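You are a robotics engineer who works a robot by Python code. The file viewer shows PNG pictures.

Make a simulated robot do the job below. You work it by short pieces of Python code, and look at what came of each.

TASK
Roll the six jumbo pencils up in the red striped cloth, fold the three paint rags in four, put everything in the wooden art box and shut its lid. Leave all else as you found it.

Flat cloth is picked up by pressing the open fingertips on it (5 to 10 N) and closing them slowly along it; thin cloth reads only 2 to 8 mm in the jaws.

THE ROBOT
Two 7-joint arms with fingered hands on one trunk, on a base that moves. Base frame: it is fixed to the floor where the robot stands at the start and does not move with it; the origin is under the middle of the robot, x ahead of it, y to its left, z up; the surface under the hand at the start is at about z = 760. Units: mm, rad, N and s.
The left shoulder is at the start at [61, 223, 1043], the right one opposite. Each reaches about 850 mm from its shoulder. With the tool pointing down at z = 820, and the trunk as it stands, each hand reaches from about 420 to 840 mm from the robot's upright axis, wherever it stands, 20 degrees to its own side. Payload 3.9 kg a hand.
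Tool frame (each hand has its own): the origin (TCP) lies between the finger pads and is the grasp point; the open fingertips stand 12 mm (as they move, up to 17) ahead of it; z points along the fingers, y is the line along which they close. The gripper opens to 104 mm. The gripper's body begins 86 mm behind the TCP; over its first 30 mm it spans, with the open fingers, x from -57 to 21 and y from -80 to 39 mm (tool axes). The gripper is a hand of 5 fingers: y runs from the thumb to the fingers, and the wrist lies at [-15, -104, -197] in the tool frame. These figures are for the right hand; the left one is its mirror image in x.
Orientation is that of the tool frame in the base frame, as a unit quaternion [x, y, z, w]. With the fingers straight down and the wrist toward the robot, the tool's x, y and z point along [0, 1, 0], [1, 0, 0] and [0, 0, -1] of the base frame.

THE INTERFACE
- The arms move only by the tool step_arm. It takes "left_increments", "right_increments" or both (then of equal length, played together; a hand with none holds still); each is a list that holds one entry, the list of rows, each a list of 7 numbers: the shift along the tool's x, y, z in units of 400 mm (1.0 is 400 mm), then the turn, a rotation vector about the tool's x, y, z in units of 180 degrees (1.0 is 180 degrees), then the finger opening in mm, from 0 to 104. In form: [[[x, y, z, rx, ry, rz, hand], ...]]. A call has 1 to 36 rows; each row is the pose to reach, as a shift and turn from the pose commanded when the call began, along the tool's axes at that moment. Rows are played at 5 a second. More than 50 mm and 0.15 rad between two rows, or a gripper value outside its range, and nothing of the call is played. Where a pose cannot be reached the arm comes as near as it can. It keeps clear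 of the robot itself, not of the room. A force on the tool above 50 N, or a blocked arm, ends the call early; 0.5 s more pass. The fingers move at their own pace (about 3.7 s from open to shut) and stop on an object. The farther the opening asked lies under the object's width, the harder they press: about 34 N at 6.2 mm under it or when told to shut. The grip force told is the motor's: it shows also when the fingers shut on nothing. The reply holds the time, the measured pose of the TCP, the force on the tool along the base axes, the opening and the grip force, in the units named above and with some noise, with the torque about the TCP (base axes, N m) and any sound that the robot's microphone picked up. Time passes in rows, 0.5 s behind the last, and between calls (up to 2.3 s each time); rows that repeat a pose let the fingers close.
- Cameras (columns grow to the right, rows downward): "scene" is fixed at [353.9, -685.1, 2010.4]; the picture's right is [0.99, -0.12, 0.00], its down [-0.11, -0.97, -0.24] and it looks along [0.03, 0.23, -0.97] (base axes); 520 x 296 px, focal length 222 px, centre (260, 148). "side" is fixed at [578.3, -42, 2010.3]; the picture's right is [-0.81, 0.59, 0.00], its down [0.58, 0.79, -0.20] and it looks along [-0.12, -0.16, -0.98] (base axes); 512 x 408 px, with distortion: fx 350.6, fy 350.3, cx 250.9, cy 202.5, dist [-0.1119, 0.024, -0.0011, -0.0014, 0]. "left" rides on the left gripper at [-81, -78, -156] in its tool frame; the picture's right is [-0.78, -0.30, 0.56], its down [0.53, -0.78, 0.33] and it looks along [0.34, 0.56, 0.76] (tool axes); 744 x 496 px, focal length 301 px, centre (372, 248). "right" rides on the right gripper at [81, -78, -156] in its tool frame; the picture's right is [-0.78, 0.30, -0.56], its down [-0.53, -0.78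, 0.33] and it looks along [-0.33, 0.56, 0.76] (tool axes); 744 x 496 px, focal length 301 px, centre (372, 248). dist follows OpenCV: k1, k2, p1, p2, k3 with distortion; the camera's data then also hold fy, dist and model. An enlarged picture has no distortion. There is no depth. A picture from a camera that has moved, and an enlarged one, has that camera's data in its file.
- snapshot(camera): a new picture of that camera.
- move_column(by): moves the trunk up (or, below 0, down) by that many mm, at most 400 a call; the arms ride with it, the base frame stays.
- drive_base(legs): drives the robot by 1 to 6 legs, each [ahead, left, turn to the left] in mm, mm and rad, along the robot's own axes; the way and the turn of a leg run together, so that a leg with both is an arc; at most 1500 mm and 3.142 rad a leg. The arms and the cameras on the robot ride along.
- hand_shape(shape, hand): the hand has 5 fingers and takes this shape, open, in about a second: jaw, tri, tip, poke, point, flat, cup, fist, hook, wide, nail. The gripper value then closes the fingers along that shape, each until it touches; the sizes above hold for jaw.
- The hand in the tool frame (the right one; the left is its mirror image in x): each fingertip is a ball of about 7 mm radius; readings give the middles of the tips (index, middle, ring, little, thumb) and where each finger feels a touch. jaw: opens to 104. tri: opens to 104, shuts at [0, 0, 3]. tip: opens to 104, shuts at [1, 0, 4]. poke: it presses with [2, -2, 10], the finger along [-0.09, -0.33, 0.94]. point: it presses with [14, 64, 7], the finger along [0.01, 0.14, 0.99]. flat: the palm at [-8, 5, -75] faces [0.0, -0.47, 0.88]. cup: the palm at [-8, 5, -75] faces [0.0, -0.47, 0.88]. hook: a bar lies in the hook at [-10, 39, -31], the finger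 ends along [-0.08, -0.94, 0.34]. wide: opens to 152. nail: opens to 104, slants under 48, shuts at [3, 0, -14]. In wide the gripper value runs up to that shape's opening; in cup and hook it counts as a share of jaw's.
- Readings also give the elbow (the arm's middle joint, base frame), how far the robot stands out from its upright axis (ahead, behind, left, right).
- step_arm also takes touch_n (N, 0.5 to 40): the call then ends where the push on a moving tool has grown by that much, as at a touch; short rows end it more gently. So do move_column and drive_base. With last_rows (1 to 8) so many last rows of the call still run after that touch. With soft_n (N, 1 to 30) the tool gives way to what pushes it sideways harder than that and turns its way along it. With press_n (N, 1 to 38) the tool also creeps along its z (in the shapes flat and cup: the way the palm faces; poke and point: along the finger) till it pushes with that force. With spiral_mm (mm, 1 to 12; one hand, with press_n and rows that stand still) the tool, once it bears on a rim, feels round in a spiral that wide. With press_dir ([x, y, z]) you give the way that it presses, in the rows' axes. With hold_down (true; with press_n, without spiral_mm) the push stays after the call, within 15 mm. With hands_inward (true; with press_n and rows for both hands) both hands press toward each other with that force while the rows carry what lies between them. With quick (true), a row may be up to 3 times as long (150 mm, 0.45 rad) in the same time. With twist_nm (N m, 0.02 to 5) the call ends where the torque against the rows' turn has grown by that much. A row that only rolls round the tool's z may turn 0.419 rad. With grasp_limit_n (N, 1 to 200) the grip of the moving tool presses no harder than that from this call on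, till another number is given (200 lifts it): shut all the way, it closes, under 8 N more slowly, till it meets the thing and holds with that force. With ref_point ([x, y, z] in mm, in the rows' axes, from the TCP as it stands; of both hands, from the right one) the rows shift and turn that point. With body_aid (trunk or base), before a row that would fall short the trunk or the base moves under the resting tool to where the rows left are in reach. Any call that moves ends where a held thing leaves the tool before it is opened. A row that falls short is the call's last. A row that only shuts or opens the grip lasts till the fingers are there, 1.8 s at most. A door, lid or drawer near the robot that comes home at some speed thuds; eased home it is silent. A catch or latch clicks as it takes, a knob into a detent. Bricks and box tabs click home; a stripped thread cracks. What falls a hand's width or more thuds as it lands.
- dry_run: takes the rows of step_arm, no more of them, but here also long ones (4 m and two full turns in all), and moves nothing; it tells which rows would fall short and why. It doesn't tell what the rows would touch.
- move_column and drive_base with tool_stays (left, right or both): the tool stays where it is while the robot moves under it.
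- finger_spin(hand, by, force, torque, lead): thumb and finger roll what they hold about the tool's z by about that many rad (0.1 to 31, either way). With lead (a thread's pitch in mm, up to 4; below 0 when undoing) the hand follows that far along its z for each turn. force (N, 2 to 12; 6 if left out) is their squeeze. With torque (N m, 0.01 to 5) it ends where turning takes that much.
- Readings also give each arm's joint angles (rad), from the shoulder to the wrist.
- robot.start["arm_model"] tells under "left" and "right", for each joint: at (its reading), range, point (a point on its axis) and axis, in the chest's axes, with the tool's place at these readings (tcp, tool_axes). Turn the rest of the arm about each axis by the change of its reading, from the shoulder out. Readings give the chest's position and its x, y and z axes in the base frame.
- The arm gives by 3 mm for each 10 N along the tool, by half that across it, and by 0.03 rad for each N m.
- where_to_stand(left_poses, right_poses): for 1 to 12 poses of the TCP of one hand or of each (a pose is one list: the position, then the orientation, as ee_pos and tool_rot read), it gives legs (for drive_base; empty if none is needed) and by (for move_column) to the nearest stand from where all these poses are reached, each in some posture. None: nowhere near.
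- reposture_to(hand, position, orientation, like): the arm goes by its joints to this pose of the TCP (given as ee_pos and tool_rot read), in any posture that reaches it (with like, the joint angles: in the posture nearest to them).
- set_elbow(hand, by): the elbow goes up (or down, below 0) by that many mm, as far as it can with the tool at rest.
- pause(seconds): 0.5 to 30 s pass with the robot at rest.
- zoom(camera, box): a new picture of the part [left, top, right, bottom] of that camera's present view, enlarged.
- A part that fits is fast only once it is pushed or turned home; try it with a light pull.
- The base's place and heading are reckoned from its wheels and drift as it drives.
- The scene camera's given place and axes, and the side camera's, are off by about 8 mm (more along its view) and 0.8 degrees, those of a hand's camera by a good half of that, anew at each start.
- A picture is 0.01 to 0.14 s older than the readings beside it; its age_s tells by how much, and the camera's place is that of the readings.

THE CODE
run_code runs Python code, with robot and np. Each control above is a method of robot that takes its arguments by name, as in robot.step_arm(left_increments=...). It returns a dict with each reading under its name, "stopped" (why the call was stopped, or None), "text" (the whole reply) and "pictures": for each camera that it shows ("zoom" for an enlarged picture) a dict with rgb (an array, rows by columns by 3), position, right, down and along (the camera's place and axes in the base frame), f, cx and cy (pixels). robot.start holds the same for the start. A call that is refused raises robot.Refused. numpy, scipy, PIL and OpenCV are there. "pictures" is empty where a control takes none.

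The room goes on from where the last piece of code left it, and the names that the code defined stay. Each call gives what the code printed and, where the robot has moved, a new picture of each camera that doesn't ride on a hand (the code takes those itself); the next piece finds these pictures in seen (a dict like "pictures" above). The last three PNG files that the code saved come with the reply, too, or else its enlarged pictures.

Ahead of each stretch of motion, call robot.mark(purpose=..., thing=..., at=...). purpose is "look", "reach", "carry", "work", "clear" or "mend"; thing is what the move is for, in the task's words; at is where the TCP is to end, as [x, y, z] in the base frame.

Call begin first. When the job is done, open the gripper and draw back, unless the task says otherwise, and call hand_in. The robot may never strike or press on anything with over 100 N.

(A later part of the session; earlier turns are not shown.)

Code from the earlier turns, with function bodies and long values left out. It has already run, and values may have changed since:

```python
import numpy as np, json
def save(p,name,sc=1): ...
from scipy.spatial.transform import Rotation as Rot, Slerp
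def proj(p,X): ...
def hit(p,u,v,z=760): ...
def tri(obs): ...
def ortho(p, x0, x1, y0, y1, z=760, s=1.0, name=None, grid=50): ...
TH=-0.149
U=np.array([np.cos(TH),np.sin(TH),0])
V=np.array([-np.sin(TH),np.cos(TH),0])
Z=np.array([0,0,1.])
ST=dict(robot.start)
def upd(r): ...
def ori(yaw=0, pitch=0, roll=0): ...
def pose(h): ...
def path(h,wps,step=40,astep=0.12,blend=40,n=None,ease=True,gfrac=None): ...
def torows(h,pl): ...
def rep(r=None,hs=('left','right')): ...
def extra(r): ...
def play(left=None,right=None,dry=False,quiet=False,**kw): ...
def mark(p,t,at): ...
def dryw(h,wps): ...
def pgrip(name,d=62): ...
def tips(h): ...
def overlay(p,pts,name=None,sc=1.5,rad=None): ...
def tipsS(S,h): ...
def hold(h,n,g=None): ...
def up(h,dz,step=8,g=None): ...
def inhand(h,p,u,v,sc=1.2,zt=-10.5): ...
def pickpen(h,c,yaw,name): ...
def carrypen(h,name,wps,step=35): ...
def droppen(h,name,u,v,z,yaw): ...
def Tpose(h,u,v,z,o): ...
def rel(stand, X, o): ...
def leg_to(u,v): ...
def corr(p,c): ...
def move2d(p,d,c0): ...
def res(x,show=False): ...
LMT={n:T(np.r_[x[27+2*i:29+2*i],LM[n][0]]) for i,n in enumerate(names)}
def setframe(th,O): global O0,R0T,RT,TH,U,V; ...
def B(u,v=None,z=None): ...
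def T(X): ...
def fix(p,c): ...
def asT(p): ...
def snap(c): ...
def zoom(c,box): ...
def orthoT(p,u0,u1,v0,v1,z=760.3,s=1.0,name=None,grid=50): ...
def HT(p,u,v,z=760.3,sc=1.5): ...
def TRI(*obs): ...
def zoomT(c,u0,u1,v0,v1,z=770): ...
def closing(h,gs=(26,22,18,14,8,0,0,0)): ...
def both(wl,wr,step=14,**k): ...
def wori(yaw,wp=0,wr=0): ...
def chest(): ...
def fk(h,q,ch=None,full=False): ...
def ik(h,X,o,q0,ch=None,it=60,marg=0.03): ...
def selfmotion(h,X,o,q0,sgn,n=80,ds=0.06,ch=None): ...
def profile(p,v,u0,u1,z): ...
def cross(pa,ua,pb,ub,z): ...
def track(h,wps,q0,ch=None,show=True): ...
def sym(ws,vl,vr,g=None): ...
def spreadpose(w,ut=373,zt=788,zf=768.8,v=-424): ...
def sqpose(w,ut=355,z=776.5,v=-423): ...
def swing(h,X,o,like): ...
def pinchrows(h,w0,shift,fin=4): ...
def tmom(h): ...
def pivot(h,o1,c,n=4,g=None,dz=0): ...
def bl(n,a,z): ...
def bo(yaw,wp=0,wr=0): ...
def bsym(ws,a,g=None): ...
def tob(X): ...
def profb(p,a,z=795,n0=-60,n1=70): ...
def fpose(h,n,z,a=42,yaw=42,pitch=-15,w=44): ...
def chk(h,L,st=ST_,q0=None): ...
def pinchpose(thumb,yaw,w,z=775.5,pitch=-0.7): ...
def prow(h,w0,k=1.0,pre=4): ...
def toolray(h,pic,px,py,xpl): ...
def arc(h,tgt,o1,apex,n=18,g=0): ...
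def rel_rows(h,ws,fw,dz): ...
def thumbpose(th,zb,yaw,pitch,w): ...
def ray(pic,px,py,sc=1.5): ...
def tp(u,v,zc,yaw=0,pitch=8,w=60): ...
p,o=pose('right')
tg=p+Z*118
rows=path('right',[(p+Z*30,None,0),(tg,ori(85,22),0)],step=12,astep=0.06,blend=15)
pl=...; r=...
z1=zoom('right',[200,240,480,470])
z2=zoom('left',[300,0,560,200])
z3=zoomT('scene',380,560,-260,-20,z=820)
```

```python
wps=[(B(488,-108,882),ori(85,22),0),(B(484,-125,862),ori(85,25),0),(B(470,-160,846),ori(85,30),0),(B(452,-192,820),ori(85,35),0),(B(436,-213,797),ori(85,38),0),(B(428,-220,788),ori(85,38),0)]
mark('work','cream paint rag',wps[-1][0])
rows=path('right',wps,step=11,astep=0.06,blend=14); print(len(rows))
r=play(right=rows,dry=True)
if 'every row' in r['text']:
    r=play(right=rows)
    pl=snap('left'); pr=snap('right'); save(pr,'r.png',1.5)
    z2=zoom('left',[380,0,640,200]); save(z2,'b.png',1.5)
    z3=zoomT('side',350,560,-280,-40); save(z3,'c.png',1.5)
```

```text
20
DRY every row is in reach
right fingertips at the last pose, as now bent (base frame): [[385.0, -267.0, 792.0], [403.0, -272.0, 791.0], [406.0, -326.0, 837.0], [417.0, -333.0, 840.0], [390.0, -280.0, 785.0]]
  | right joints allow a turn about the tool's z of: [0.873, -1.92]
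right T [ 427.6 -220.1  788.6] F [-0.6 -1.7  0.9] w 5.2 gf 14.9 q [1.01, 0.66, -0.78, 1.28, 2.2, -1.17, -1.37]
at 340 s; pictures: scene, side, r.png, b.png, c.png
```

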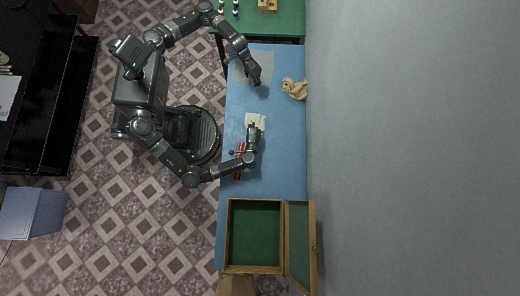

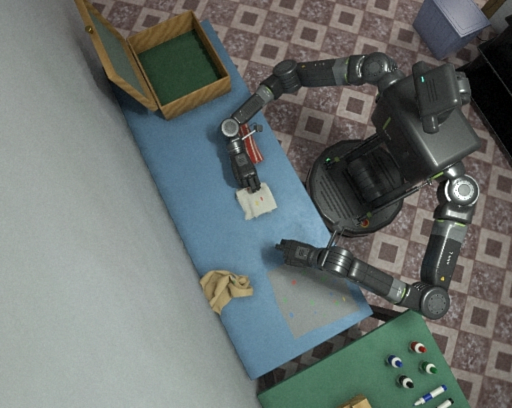

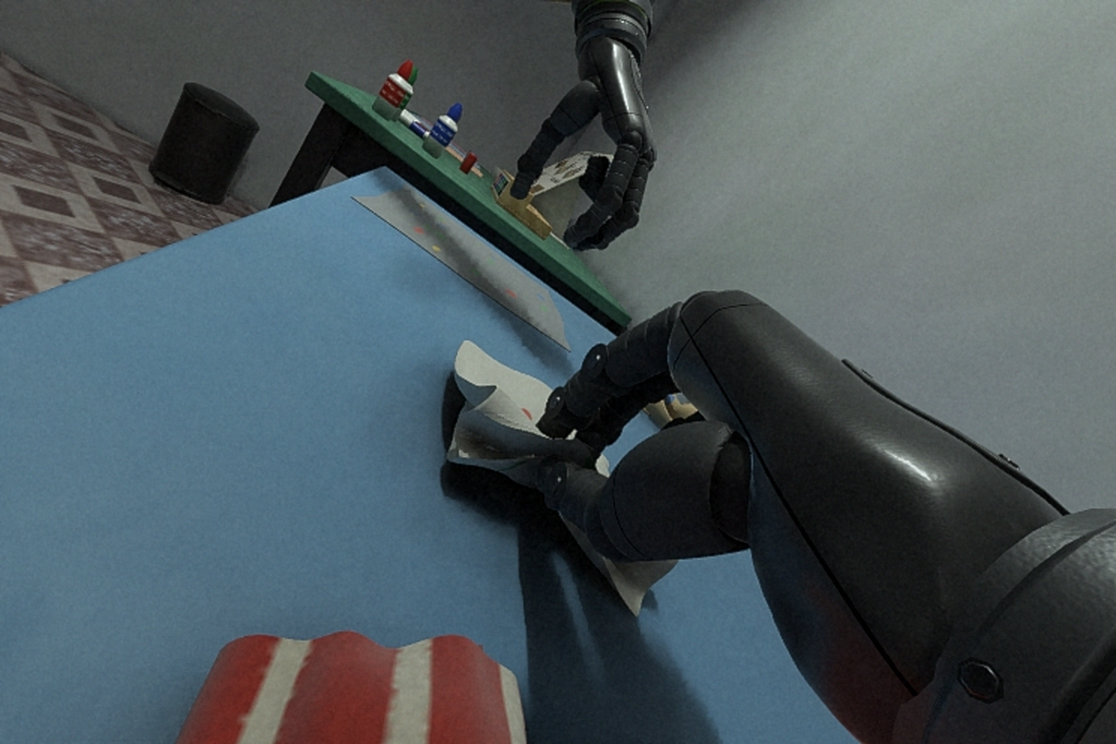

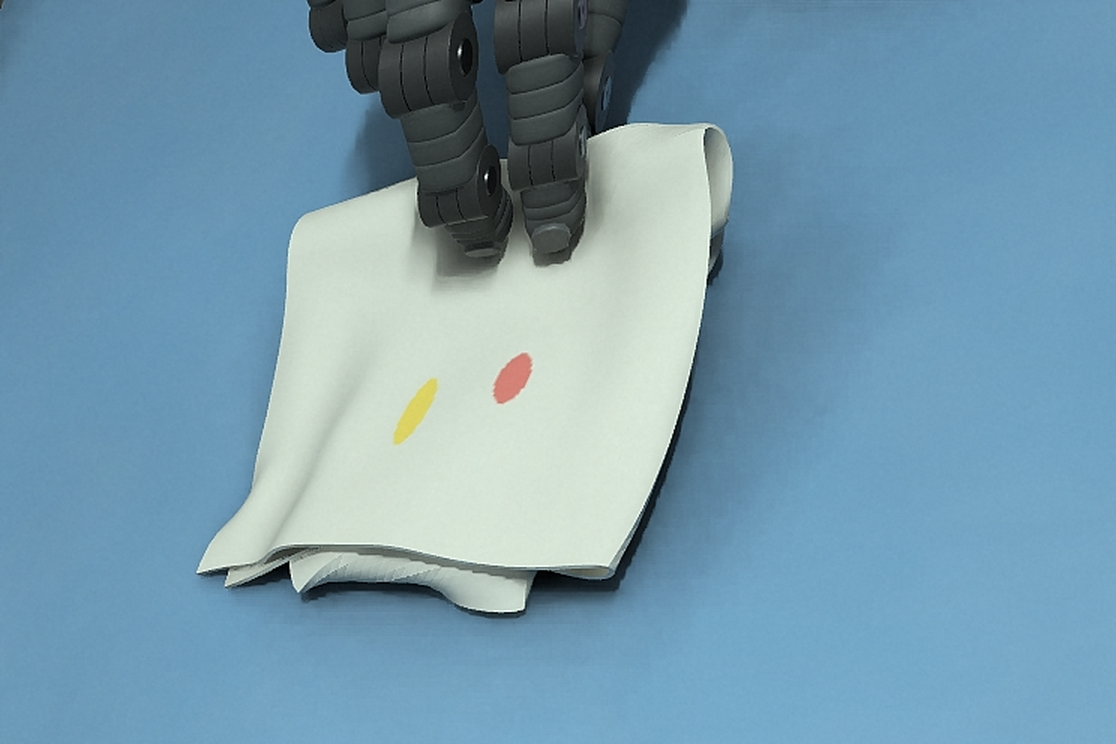

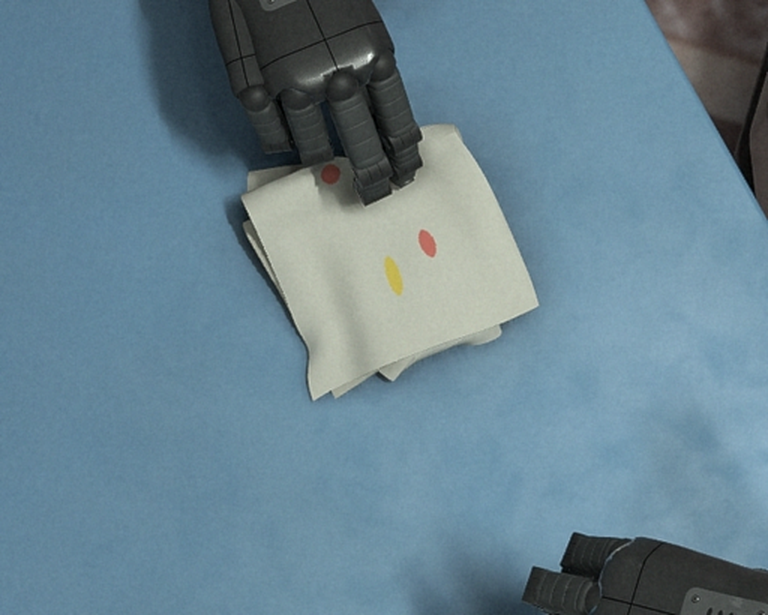

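```python
def slideout(h,w1=38,back=46,rise=30):
    p,o=pose(h); y=o.apply([0,1,0]); yh=y.copy(); yh[2]=0; yh/=np.linalg.norm(yh); w0=ST[h+'_width']; rows=[]
    ws=np.minimum(w1,w0+5.5*np.arange(1,12)); bs=back*np.array([0,0.02,.1,.22,.38,.56,.74,.9,1,1.08,1.12]); zs=rise*np.array([0,0,0,0,0,0,.05,.2,.5,.85,1])
    for w,b,z in zip(ws,bs,zs): rows.append((p+y*(w-w0)/2-yh*b+Z*z,o,float(w)))
    return rows
rows=slideout('right'); mark('clear','cream paint rag',rows[-1][0])
r=play(right=rows,dry=True)
if 'every row' in r['text']:
    r=play(right=rows)
    pl=snap('left'); pr=snap('right'); save(pr,'r.png',1.5)
    z2=zoom('left',[380,0,640,200]); save(z2,'b.png',1.5)
    z3=zoomT('side',350,560,-280,-40); save(z3,'c.png',1.5)
```

```text
DRY every row is in reach
right fingertips at the last pose, as now bent (base frame): [[376.0, -304.0, 831.0], [393.0, -309.0, 831.0], [397.0, -364.0, 877.0], [408.0, -370.0, 880.0], [381.0, -318.0, 825.0]]
  | right joints allow a turn about the tool's z of: [0.873, -1.92]
right T [ 424.  -259.   828.6] F [-0.5 -1.5  0.6] w 36.5 gf 0.1 q [1.05, 0.75, -0.74, 1.32, 2.25, -1.23, -1.33]
at 343 s; pictures: scene, side, r.png, b.png, c.png
```

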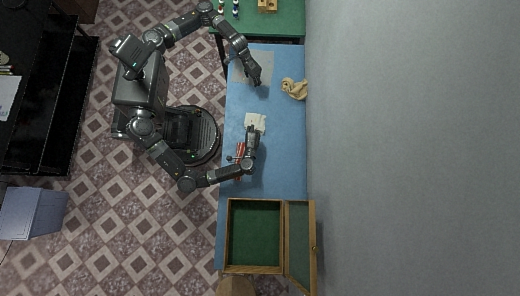

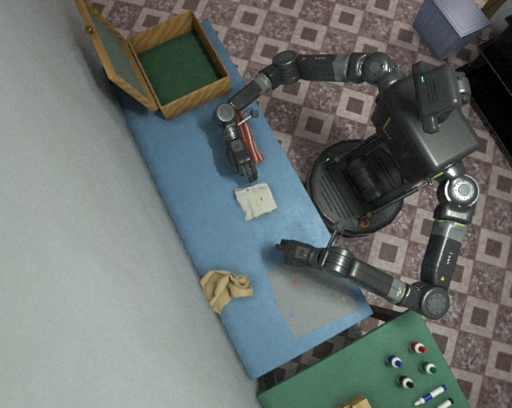

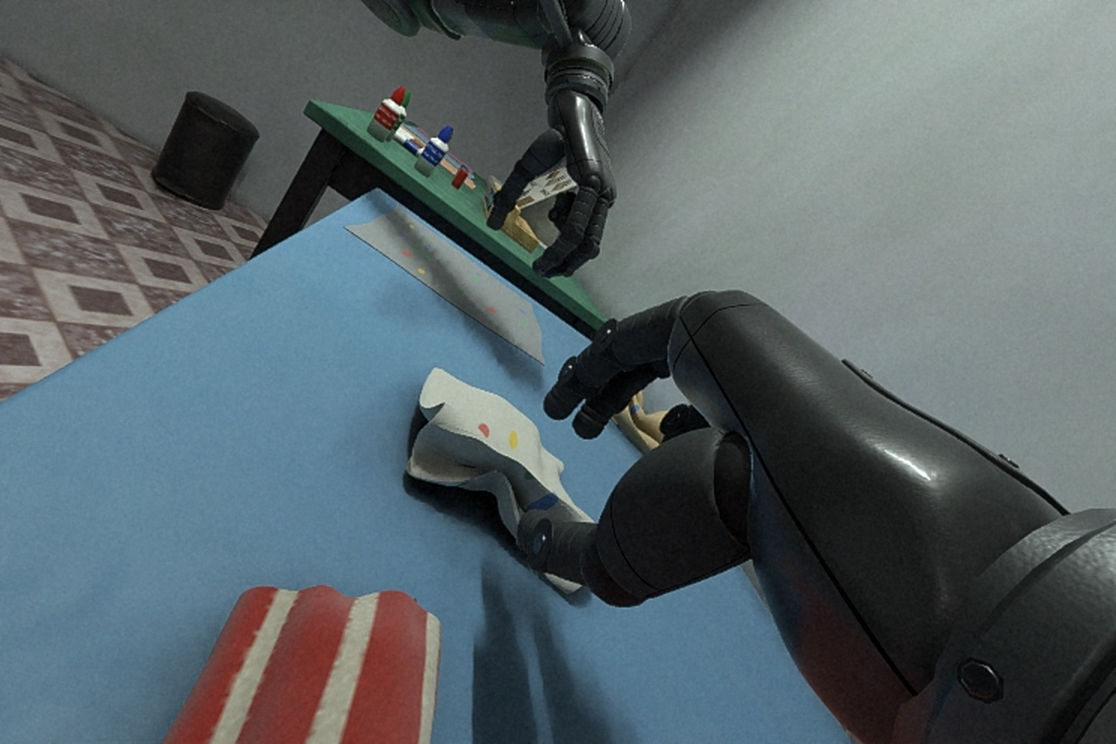

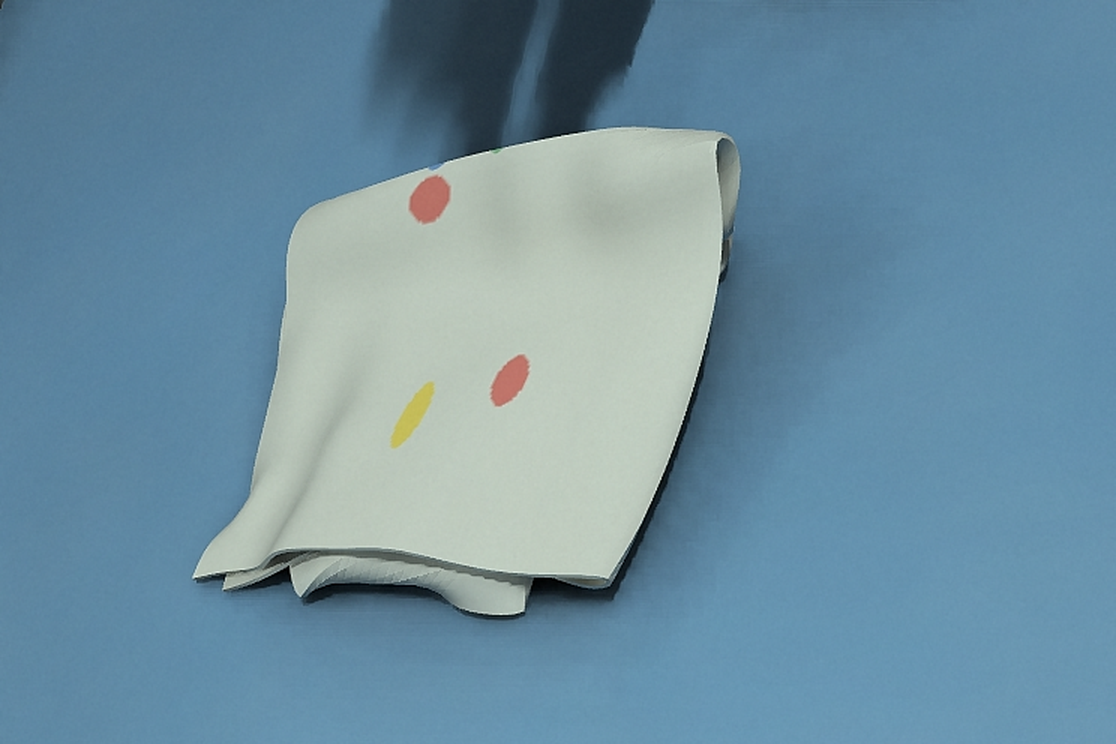

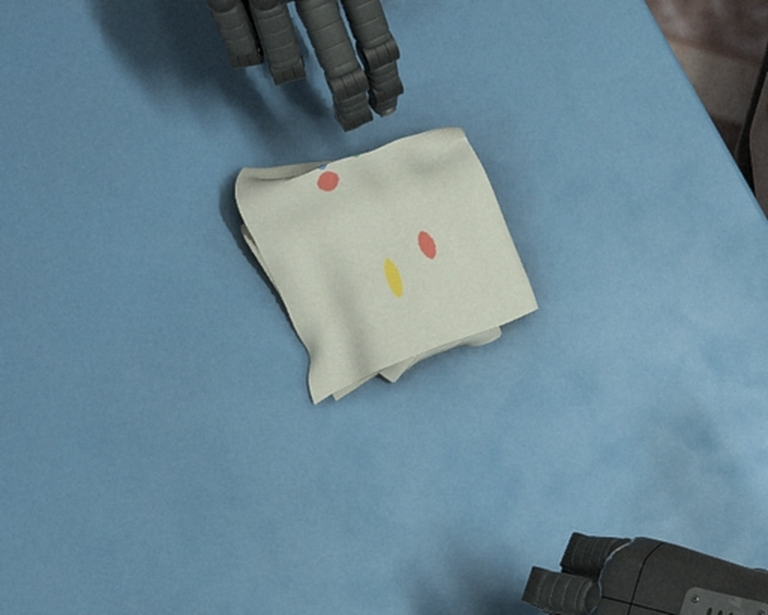

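```python
print('red',TRI((z2,510,380,1.5),(pr,484,431,1.5)),'yellow',TRI((z2,413,414,1.5),(pr,514,440,1.5)))
print('red crease',TRI((z2,430,199,1.5),(z3,328,181,1.5)))
print('NR top',TRI((z2,722,133,1.5),(z3,463,128,1.5)),'NL',TRI((z2,610,585,1.5),(z3,538,308,1.5)),'FL',TRI((z2,194,578,1.5),(z3,314,404,1.5)),'FR',TRI((z2,300,215,1.5),(z3,238,180,1.5)))
print('lower leg',TRI((z2,525,612,1.5),(z3,500,337,1.5)),TRI((z2,303,598,1.5),(z3,393,381,1.5)))
z1=zoom('right',[250,230,430,410]); save(z1,'a.png',1.5)
z4=zoomT('scene',340,530,-260,-80); save(z4,'c.png',1.5)
```

```text
red (array([ 422.9, -175.6,  779.2]), [0.38299964981281276, 0.3829996498127834]) yellow (array([ 445.7, -168.5,  779.7]), [0.27129741885256714, 0.2712974188524339])
red crease (array([ 453.5, -224.5,  793.8]), [0.06302135033087596, 0.06302135033096999])
NR top (array([ 383.1, -215.4,  800.5]), [0.544279140640556, 0.5442791406405405]) NL (array([ 388.8, -122.8,  770.4]), [0.1572657563803456, 0.15726575638031925]) FL (array([ 509.7, -133.4,  762.1]), [0.008498275752994406, 0.008498275753099258]) FR (array([ 496.1, -243.7,  787. ]), [5.223039528073027, 5.223039528073036])
lower leg (array([ 410.4, -120.9,  760.6]), [1.1477250283070743, 1.1477250283070675]) (array([ 469.6, -124.9,  763.8]), [0.13549171360782217, 0.13549171360777593])
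at 343 s; pictures: a.png, c.png
```

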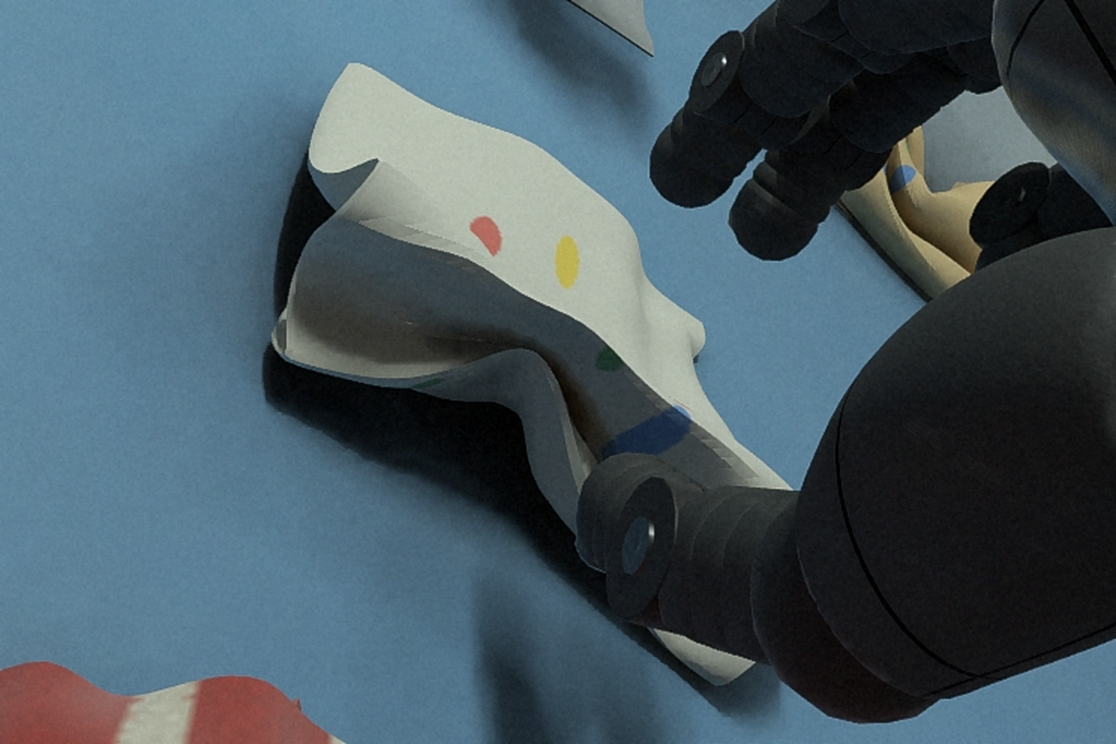

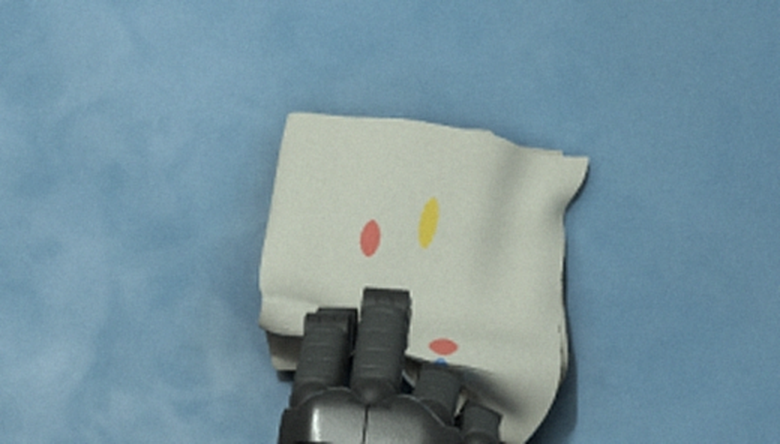

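```python
GC=np.array([417.,198.]); GY=-5
def rg(a,b,z,C=None,Y=None):
    C=GC if C is None else C; t=np.radians(GY if Y is None else Y); return B(C[0]+a*np.cos(t)-b*np.sin(t),C[1]+a*np.sin(t)+b*np.cos(t),z)
stand=(-140,170); WG=86
XL,oL=rel(stand,rg(0,96,850),ori(GY-12,-0.7)); XR,oR=rel(stand,rg(0,-96,850),ori(GY+12,-0.7))
print(T(XL),T(XR))
p,o=pose('right')
mark('reach','grey paint rag',rg(0,-96,850))
d=both([(XL,oL,WG)],[(p+Z*35,ori(70,25),50),(XR,oR,WG)],step=25,astep=0.12,blend=25); print(len(d['left']))
r=play(**d,dry=True)
if 'every row' in r['text']:
    r=play(**d)
    r=upd(robot.drive_base(legs=[leg_to(*stand)])); extra(r); rep(r); print(T([*ST['robot x, y, heading'][:2],0]),ST['robot x, y, heading'],TH)
    pl=snap('left'); pr=snap('right'); save(pl,'l.png',1.5); save(pr,'r.png',1.5)
```

```text
[433.   24.7 850. ] [ 415.1 -166.5  850. ]
15
DRY every row is in reach
left fingertips at the last pose, as now bent (base frame): [[462.0, -61.0, 846.0], [469.0, -45.0, 846.0], [438.0, -11.0, 905.0], [442.0, -1.0, 912.0], [398.0, -20.0, 848.0]]
right fingertips at the last pose, as now bent (base frame): [[413.0, -214.0, 846.0], [413.0, -232.0, 846.0], [380.0, -247.0, 905.0], [379.0, -258.0, 912.0], [360.0, -222.0, 847.0]]
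  | left joints allow a turn about the tool's z of: [3.142, -2.618] / right joints allow a turn about the tool's z of: [2.443, -3.491]
left T [432.9  24.4 850.7] F [-0.1  0.1  0.2] w 87.4 gf 0.1 q [1.56, 0.73, -1.28, 1.86, 1.02, -1.32, 0.82]
right T [ 415.5 -165.2  850.5] F [ 0.2 -0.2  0.3] w 87.6 gf 0.0 q [1.5, 0.52, -1.23, 1.88, 0.84, -1.57, 1.11]
left T [424.3 299.8 850.2] F [ 0.  -0.1  0. ] w 87.4 gf 0.2 q [1.55, 0.73, -1.28, 1.86, 1.02, -1.32, 0.82]
right T [408.3 109.9 850.5] F [ 0.5 -0.8  0. ] w 87.6 gf 0.0 q [1.5, 0.52, -1.23, 1.88, 0.84, -1.57, 1.1]
[-136.4  171.8    0. ] [-109.8, 191.5, -0.141] -0.14491144611870038
at 349 s; pictures: scene, side, l.png, r.png
```

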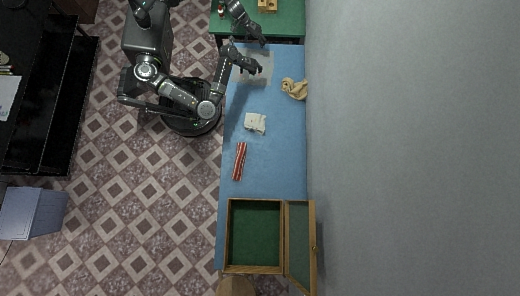

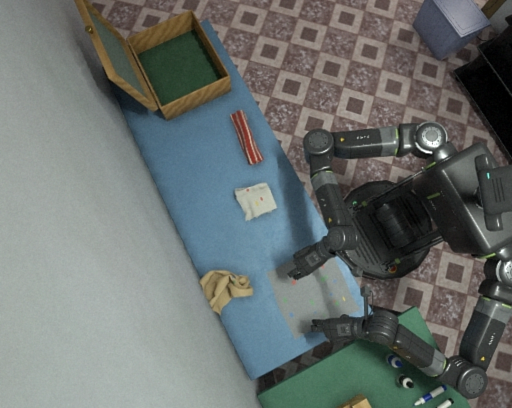

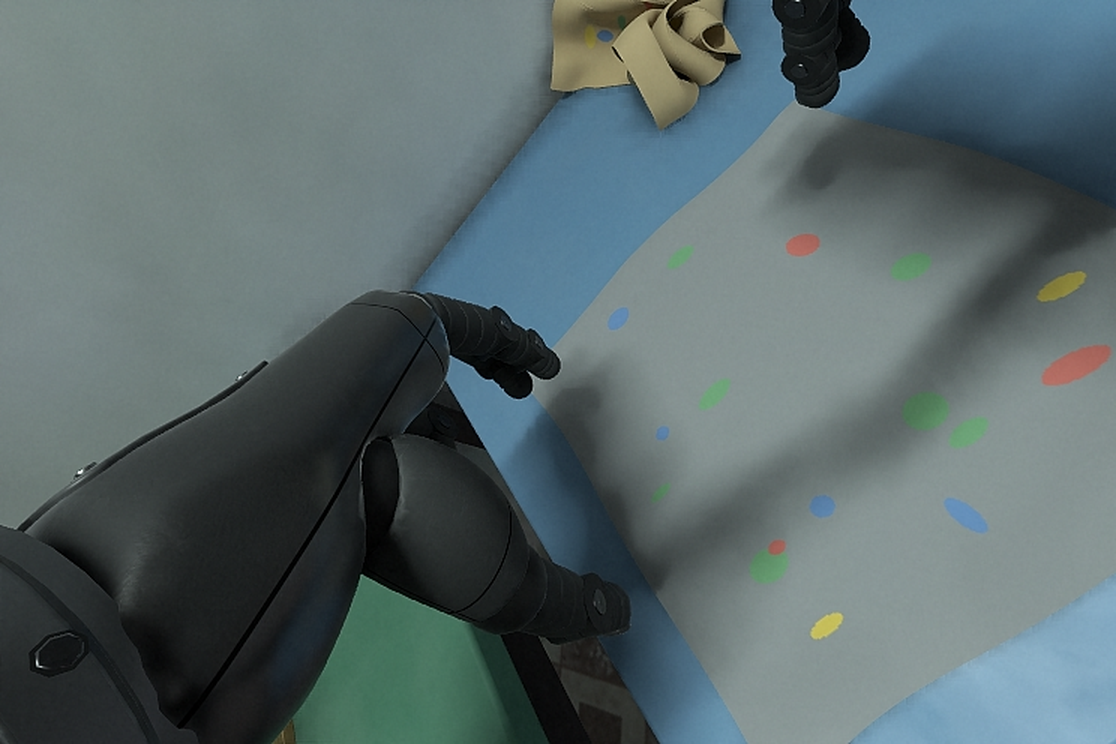

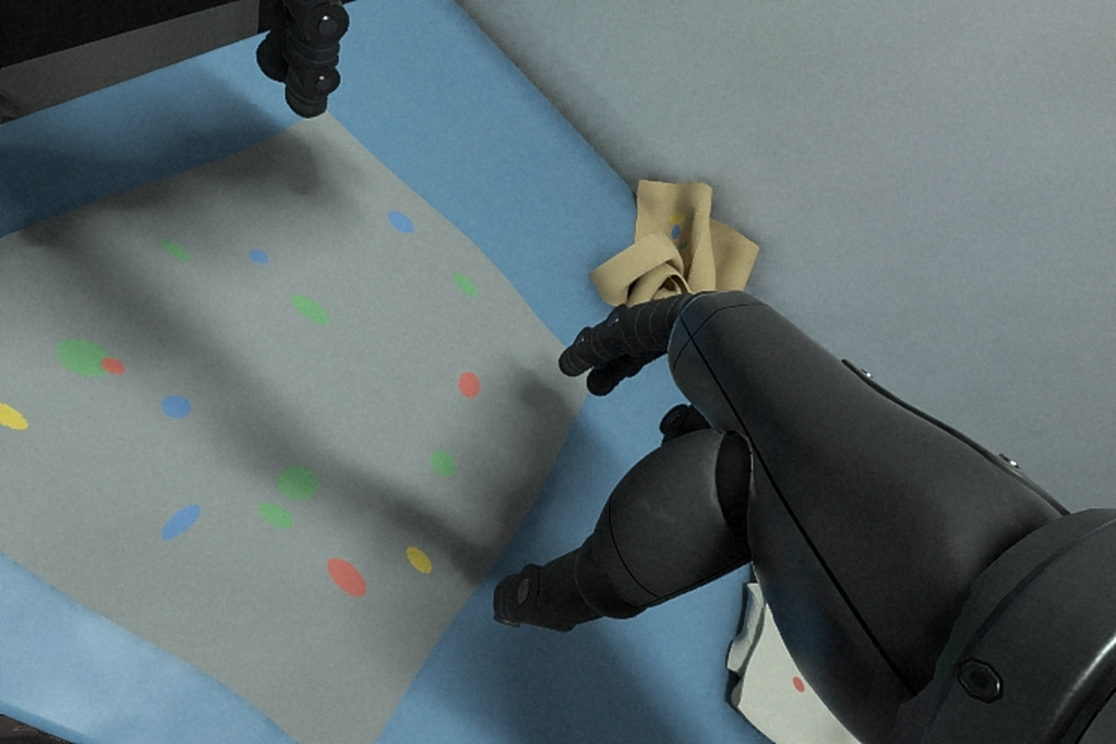

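```python
obs={'gb':[(pl,618,319),(pr,400,222)],'gg':[(pl,681,257),(pr,466,285)],'gr':[(pl,803,245),(pr,469,385)]}
for k,L in obs.items():
    print(k,LMT[k],[ (HT(p,x,y)-LMT[k])[:2].round(1).tolist() for p,x,y in L], TRI(*[(p,x,y,1.5) for p,x,y in L]))
print(TRI((pl,966,516,1.5),(pr,181,521,1.5)),TRI((pl,1061,286,1.5),(pr,419,560,1.5)))
orthoT(pr,240,760,-30,380,s=1.8,name='a.png'); orthoT(pl,240,760,-30,380,s=1.8,name='b.png')
z1=zoom('left',[350,0,510,100]); save(z1,'c.png',1.5); pl_g,pr_g,zb1=pl,pr,z1
```

```text
gb [523.1 232.1 760.3] [[-1.9, 6.3], [-3.0, 7.2]] (array([517.7, 238.5, 764. ]), [0.48210309322480394, 0.4821030932244645])
gg [518.6 177.2 760.3] [[-2.2, 6.0], [-2.4, 6.9]] (array([513.8, 184. , 763.6]), [0.11122180933359395, 0.11122180933361579])
gr [461.6 137.2 760.3] [[-1.8, 6.4], [-2.4, 7.5]] (array([457.3, 145.4, 764.4]), [0.32695573787983945, 0.32695573787969917])
(array([329.5, 208.8, 761.8]), [0.14555545536101866, 0.14555545536088144]) (array([363.1, 116.3, 764.6]), [0.23011514696133137, 0.23011514696130195])
at 349 s; pictures: a.png, b.png, c.png
```

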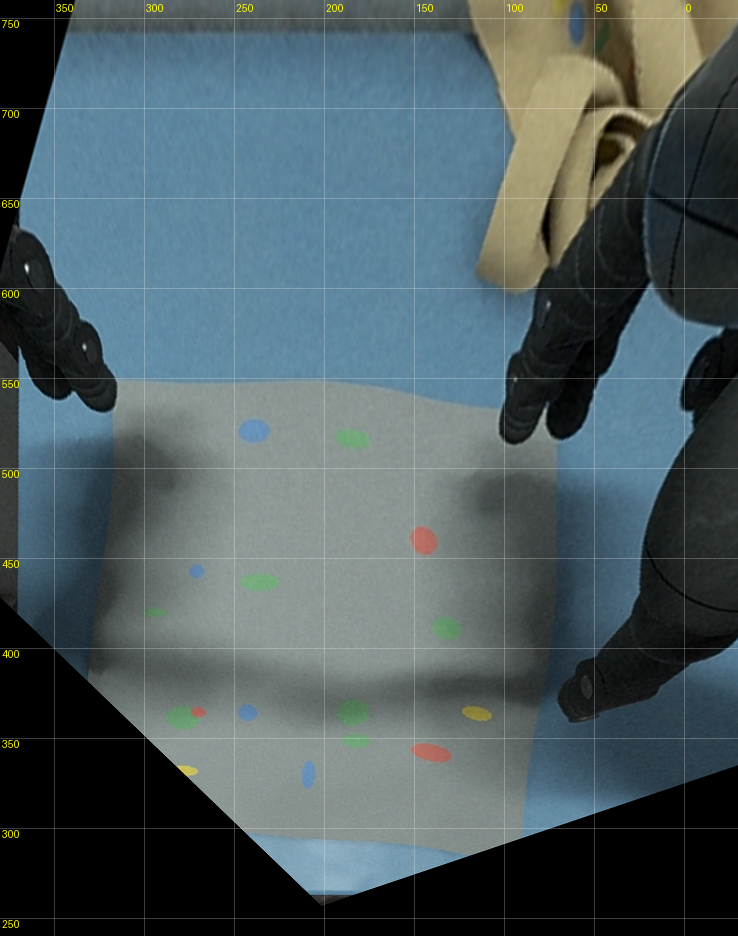

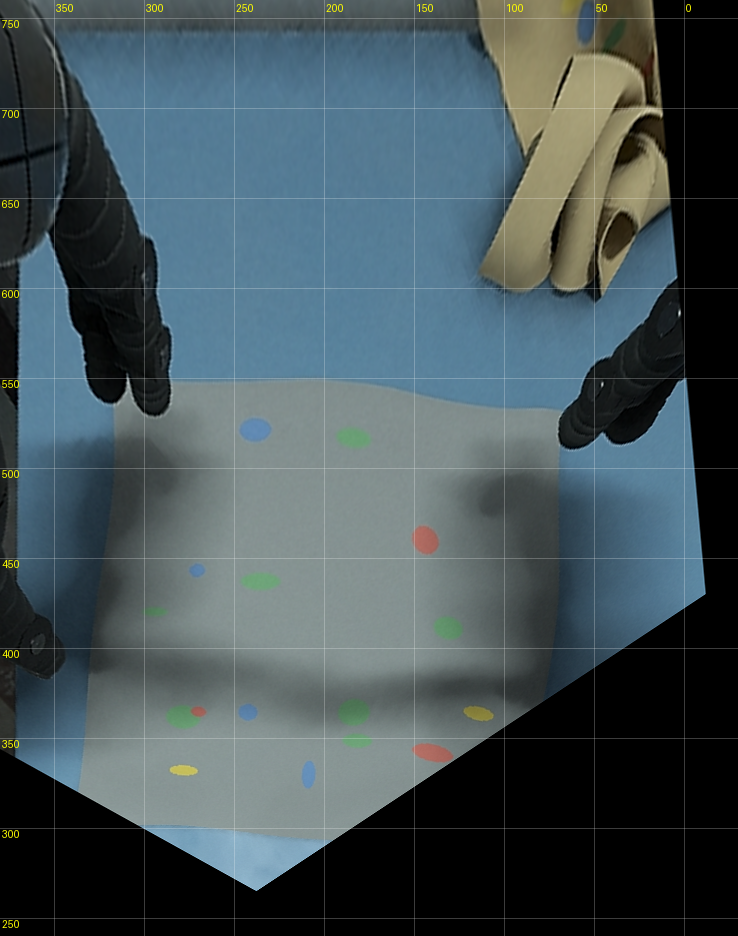

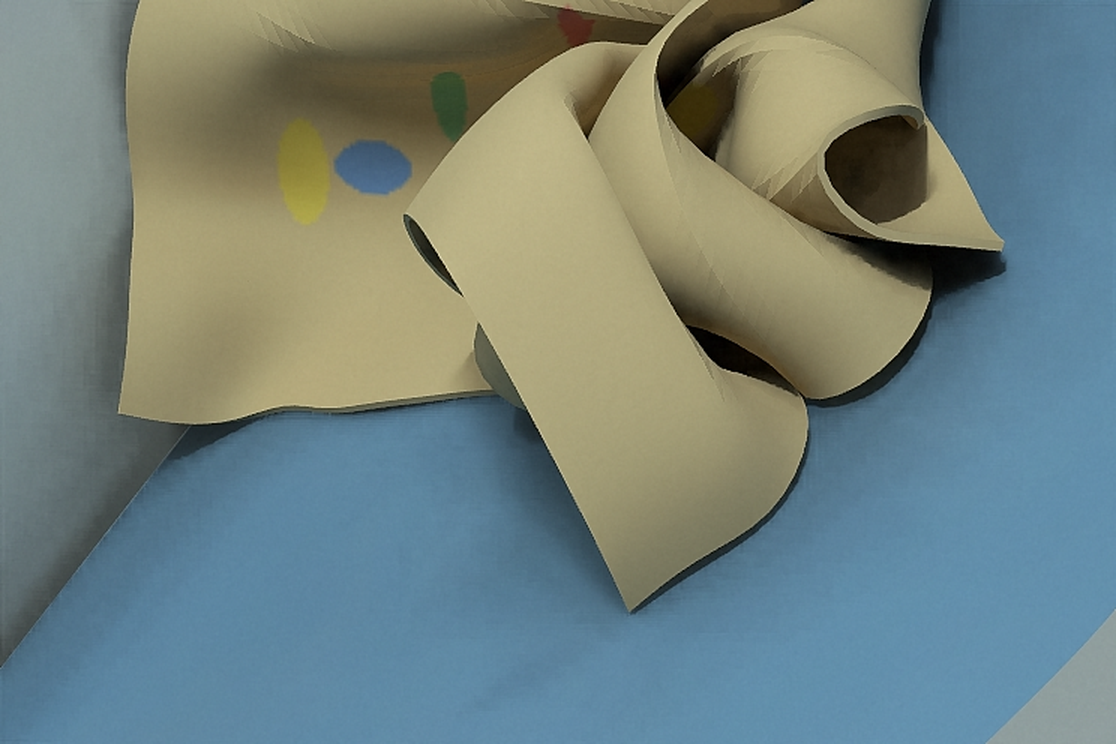

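```python
setframe(TH,O0-U*2.3+V*6.7); GC=np.array([418.5,191.]); GY=-5.2
def oyr(yaw,pitch,roll): return Rot.from_rotvec(Z*np.radians(yaw))*ori(0,pitch,roll)
for sp,yw,rl in[(100,6,0),(100,4,0),(100,2,0),(95,6,0),(95,6,2),(95,3,2)]:
    d=both([(rg(-4,sp,800),oyr(GY-yw,-0.7,-rl),WG)],[(rg(-4,-sp,800),oyr(GY+yw,-0.7,rl),WG)],step=25)
    r=robot.dry_run(**{k+'_increments':[torows(k,v)] for k,v in d.items()}); print(sp,yw,rl,r['text'][:260].split('fingertips')[0])
```

```text
100 6 0 every row is in reach
left 
100 4 0 every row is in reach
left 
100 2 0 every row is in reach
left 
95 6 0 every row is in reach
left 
95 6 2 every row is in reach
left 
95 3 2 every row is in reach
left
at 349 s; pictures: scene, side
```

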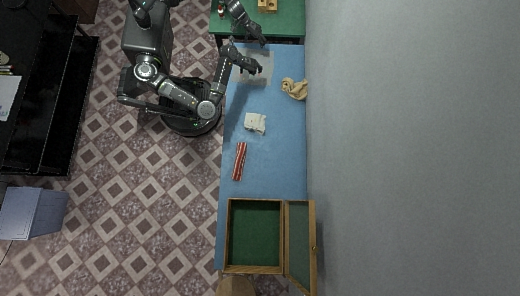

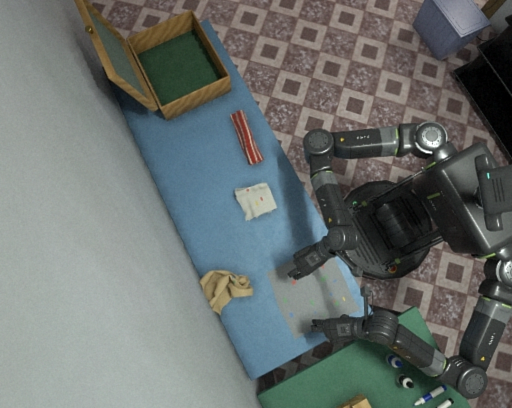

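```python
for sp,yw,rl in[(95,2,0),(92,0,0),(85,0,0),(75,0,0)]:
    d=both([(rg(-4,sp,800),oyr(GY-yw,-0.7,-rl),WG)],[(rg(-4,-sp,800),oyr(GY+yw,-0.7,rl),WG)],step=25)
    r=robot.dry_run(**{k+'_increments':[torows(k,v)] for k,v in d.items()}); print(sp,yw,rl,r['text'][:400].split('fingertips')[0])
z3=zoomT('side',250,450,80,330,z=1000); save(z3,'c.png',1.5)
```

```text
95 2 0 every row is in reach
left 
92 0 0 every row is in reach
left 
85 0 0 every row is in reach
left 
75 0 0 every row is in reach
left
at 349 s; pictures: scene, side, c.png
```

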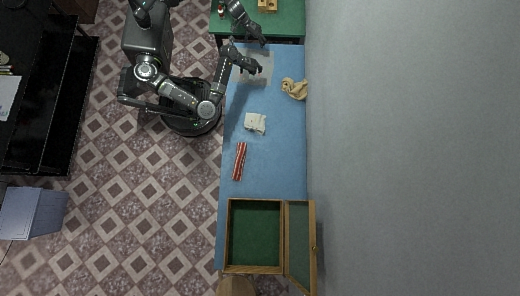

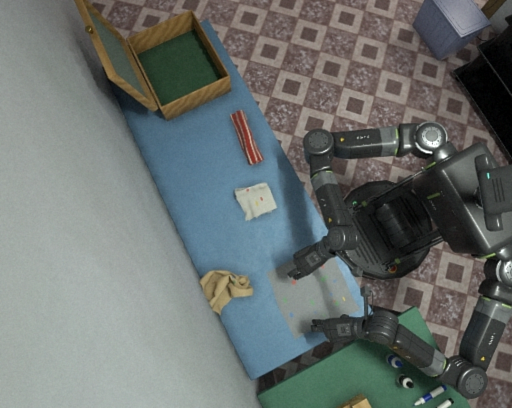

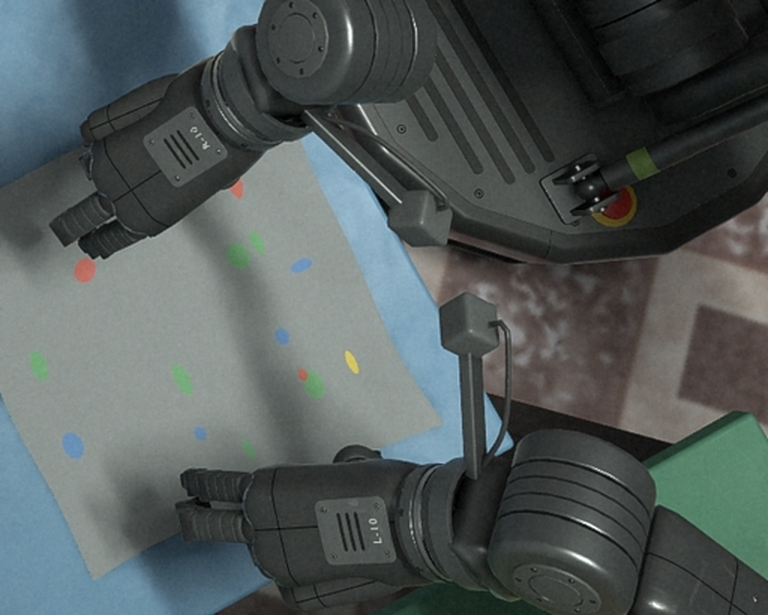

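```python
oL=ori(GY-8,-0.7); oR=ori(GY+8,-0.7)
mark('reach','grey paint rag',rg(-3.5,-99,775))
d=both([(rg(-3.5,99,795),oL,WG),(rg(-3.5,99,775),oL,WG)],[(rg(-3.5,-99,795),oR,WG),(rg(-3.5,-99,775),oR,WG)],step=16,blend=10)
r=play(**d,quiet=True)
ax=rg(1,0,0)-rg(0,0,0)
mark('work','grey paint rag',rg(-45,-99,772))
sh=-ax*(WG-3)/2
r=play(left=hold('left',4,WG)+pinchrows('left',WG,sh),right=hold('right',4,WG)+pinchrows('right',WG,sh),press_n=7,grasp_limit_n=15)
print(ST['left_fingertips'],ST['right_fingertips'])
pl=snap('left'); pr=snap('right'); save(pl,'l.png',1.5); save(pr,'r.png',1.5)
z3=zoomT('side',270,560,40,350); save(z3,'c.png',1.5)
```

```text
| left joints allow a turn about the tool's z of: [3.665, -2.094] / right joints allow a turn about the tool's z of: [1.745, -4.014]
left T [383.8 292.3 771.6] F [ 1.4 -1.1  8.2] w 10.3 gf 15.5 q [1.36, 0.78, -1.33, 2.01, 0.77, -1.29, 1.02]
right T [365.7  97.  770.7] F [2.4 0.6 7.6] w 12.4 gf 15.3 q [1.31, 0.56, -1.31, 2.02, 0.62, -1.57, 1.28]
[[-7.8, 12.2, 3.1], [8.6, 9.8, 3.4], [24.6, -4.9, -65.5], [36.7, -5.8, -70.1], [-2.8, -1.4, -0.6]] [[8.2, 13.3, 3.2], [-9.3, 11.5, 3.5], [-24.8, -5.1, -65.2], [-36.5, -6.0, -69.7], [0.5, -2.4, -0.2]]
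at 357 s; pictures: scene, side, l.png, r.png, c.png
```

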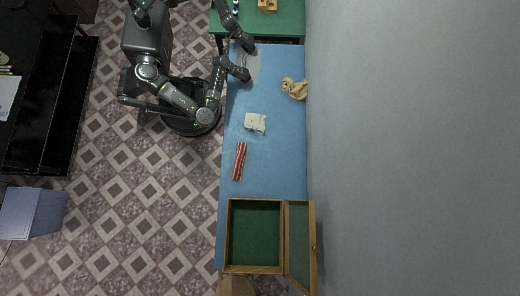

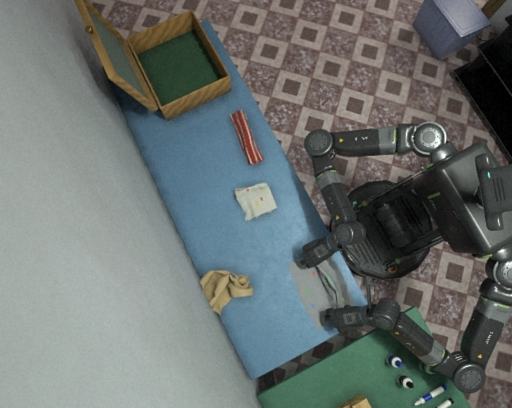

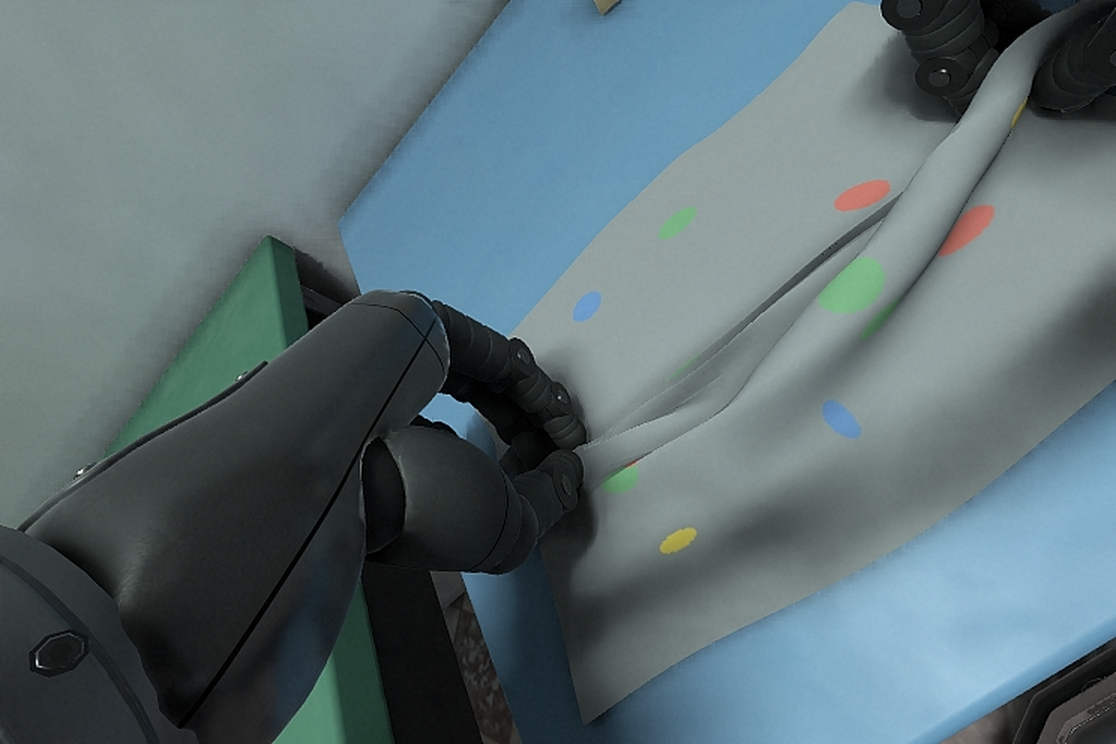

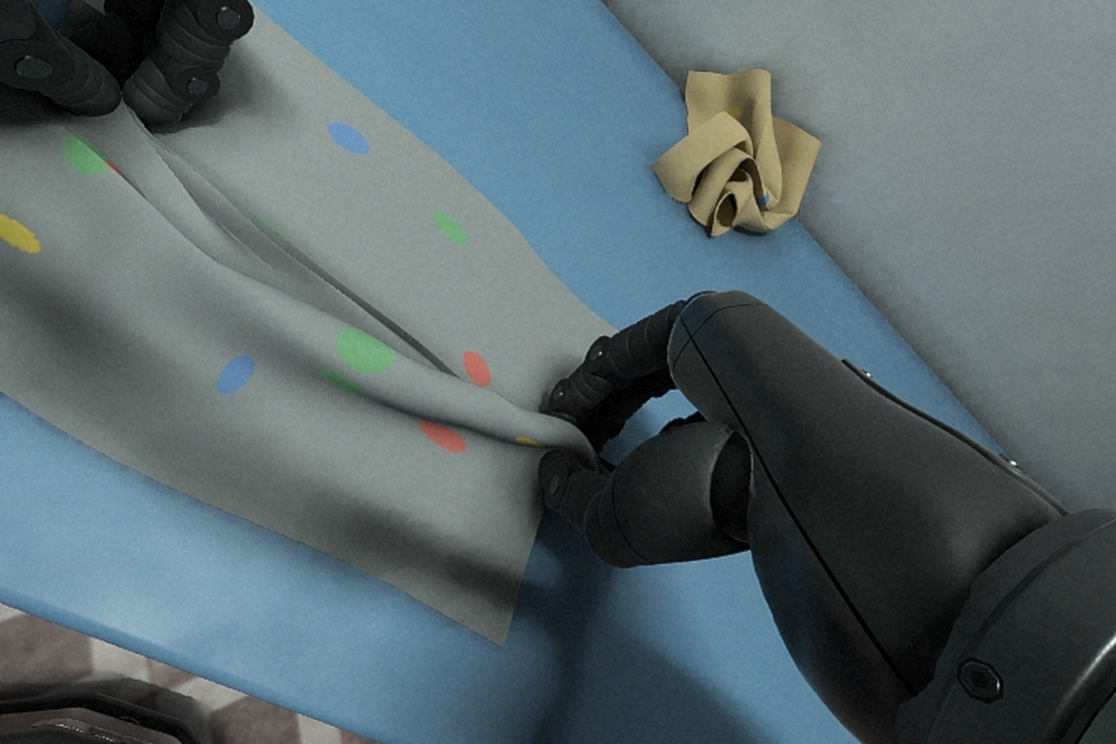

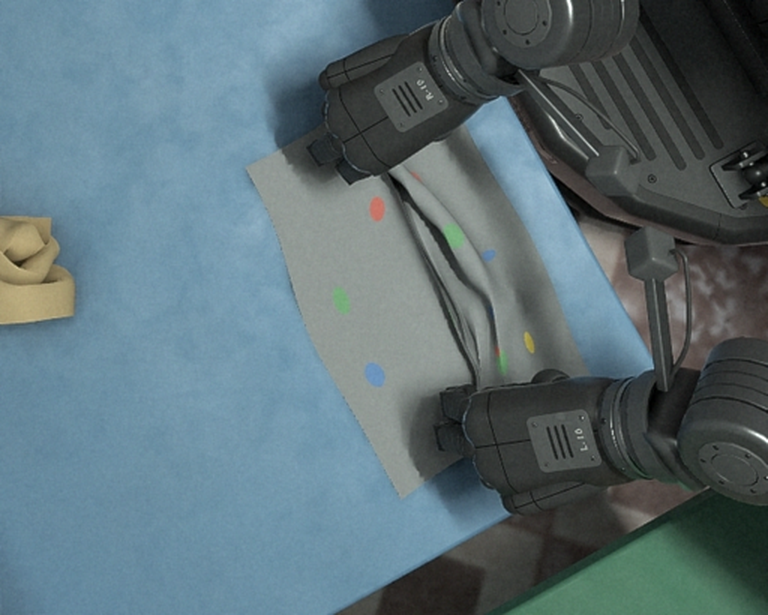

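```python
orthoT(pr,250,520,30,350,s=2.8,name='a.png'); orthoT(pl,250,520,30,350,s=2.8,name='b.png')
z1=zoom('left',[560,0,744,130]); save(z1,'c.png',1.5)
```

```text
at 357 s; pictures: a.png, b.png, c.png
```

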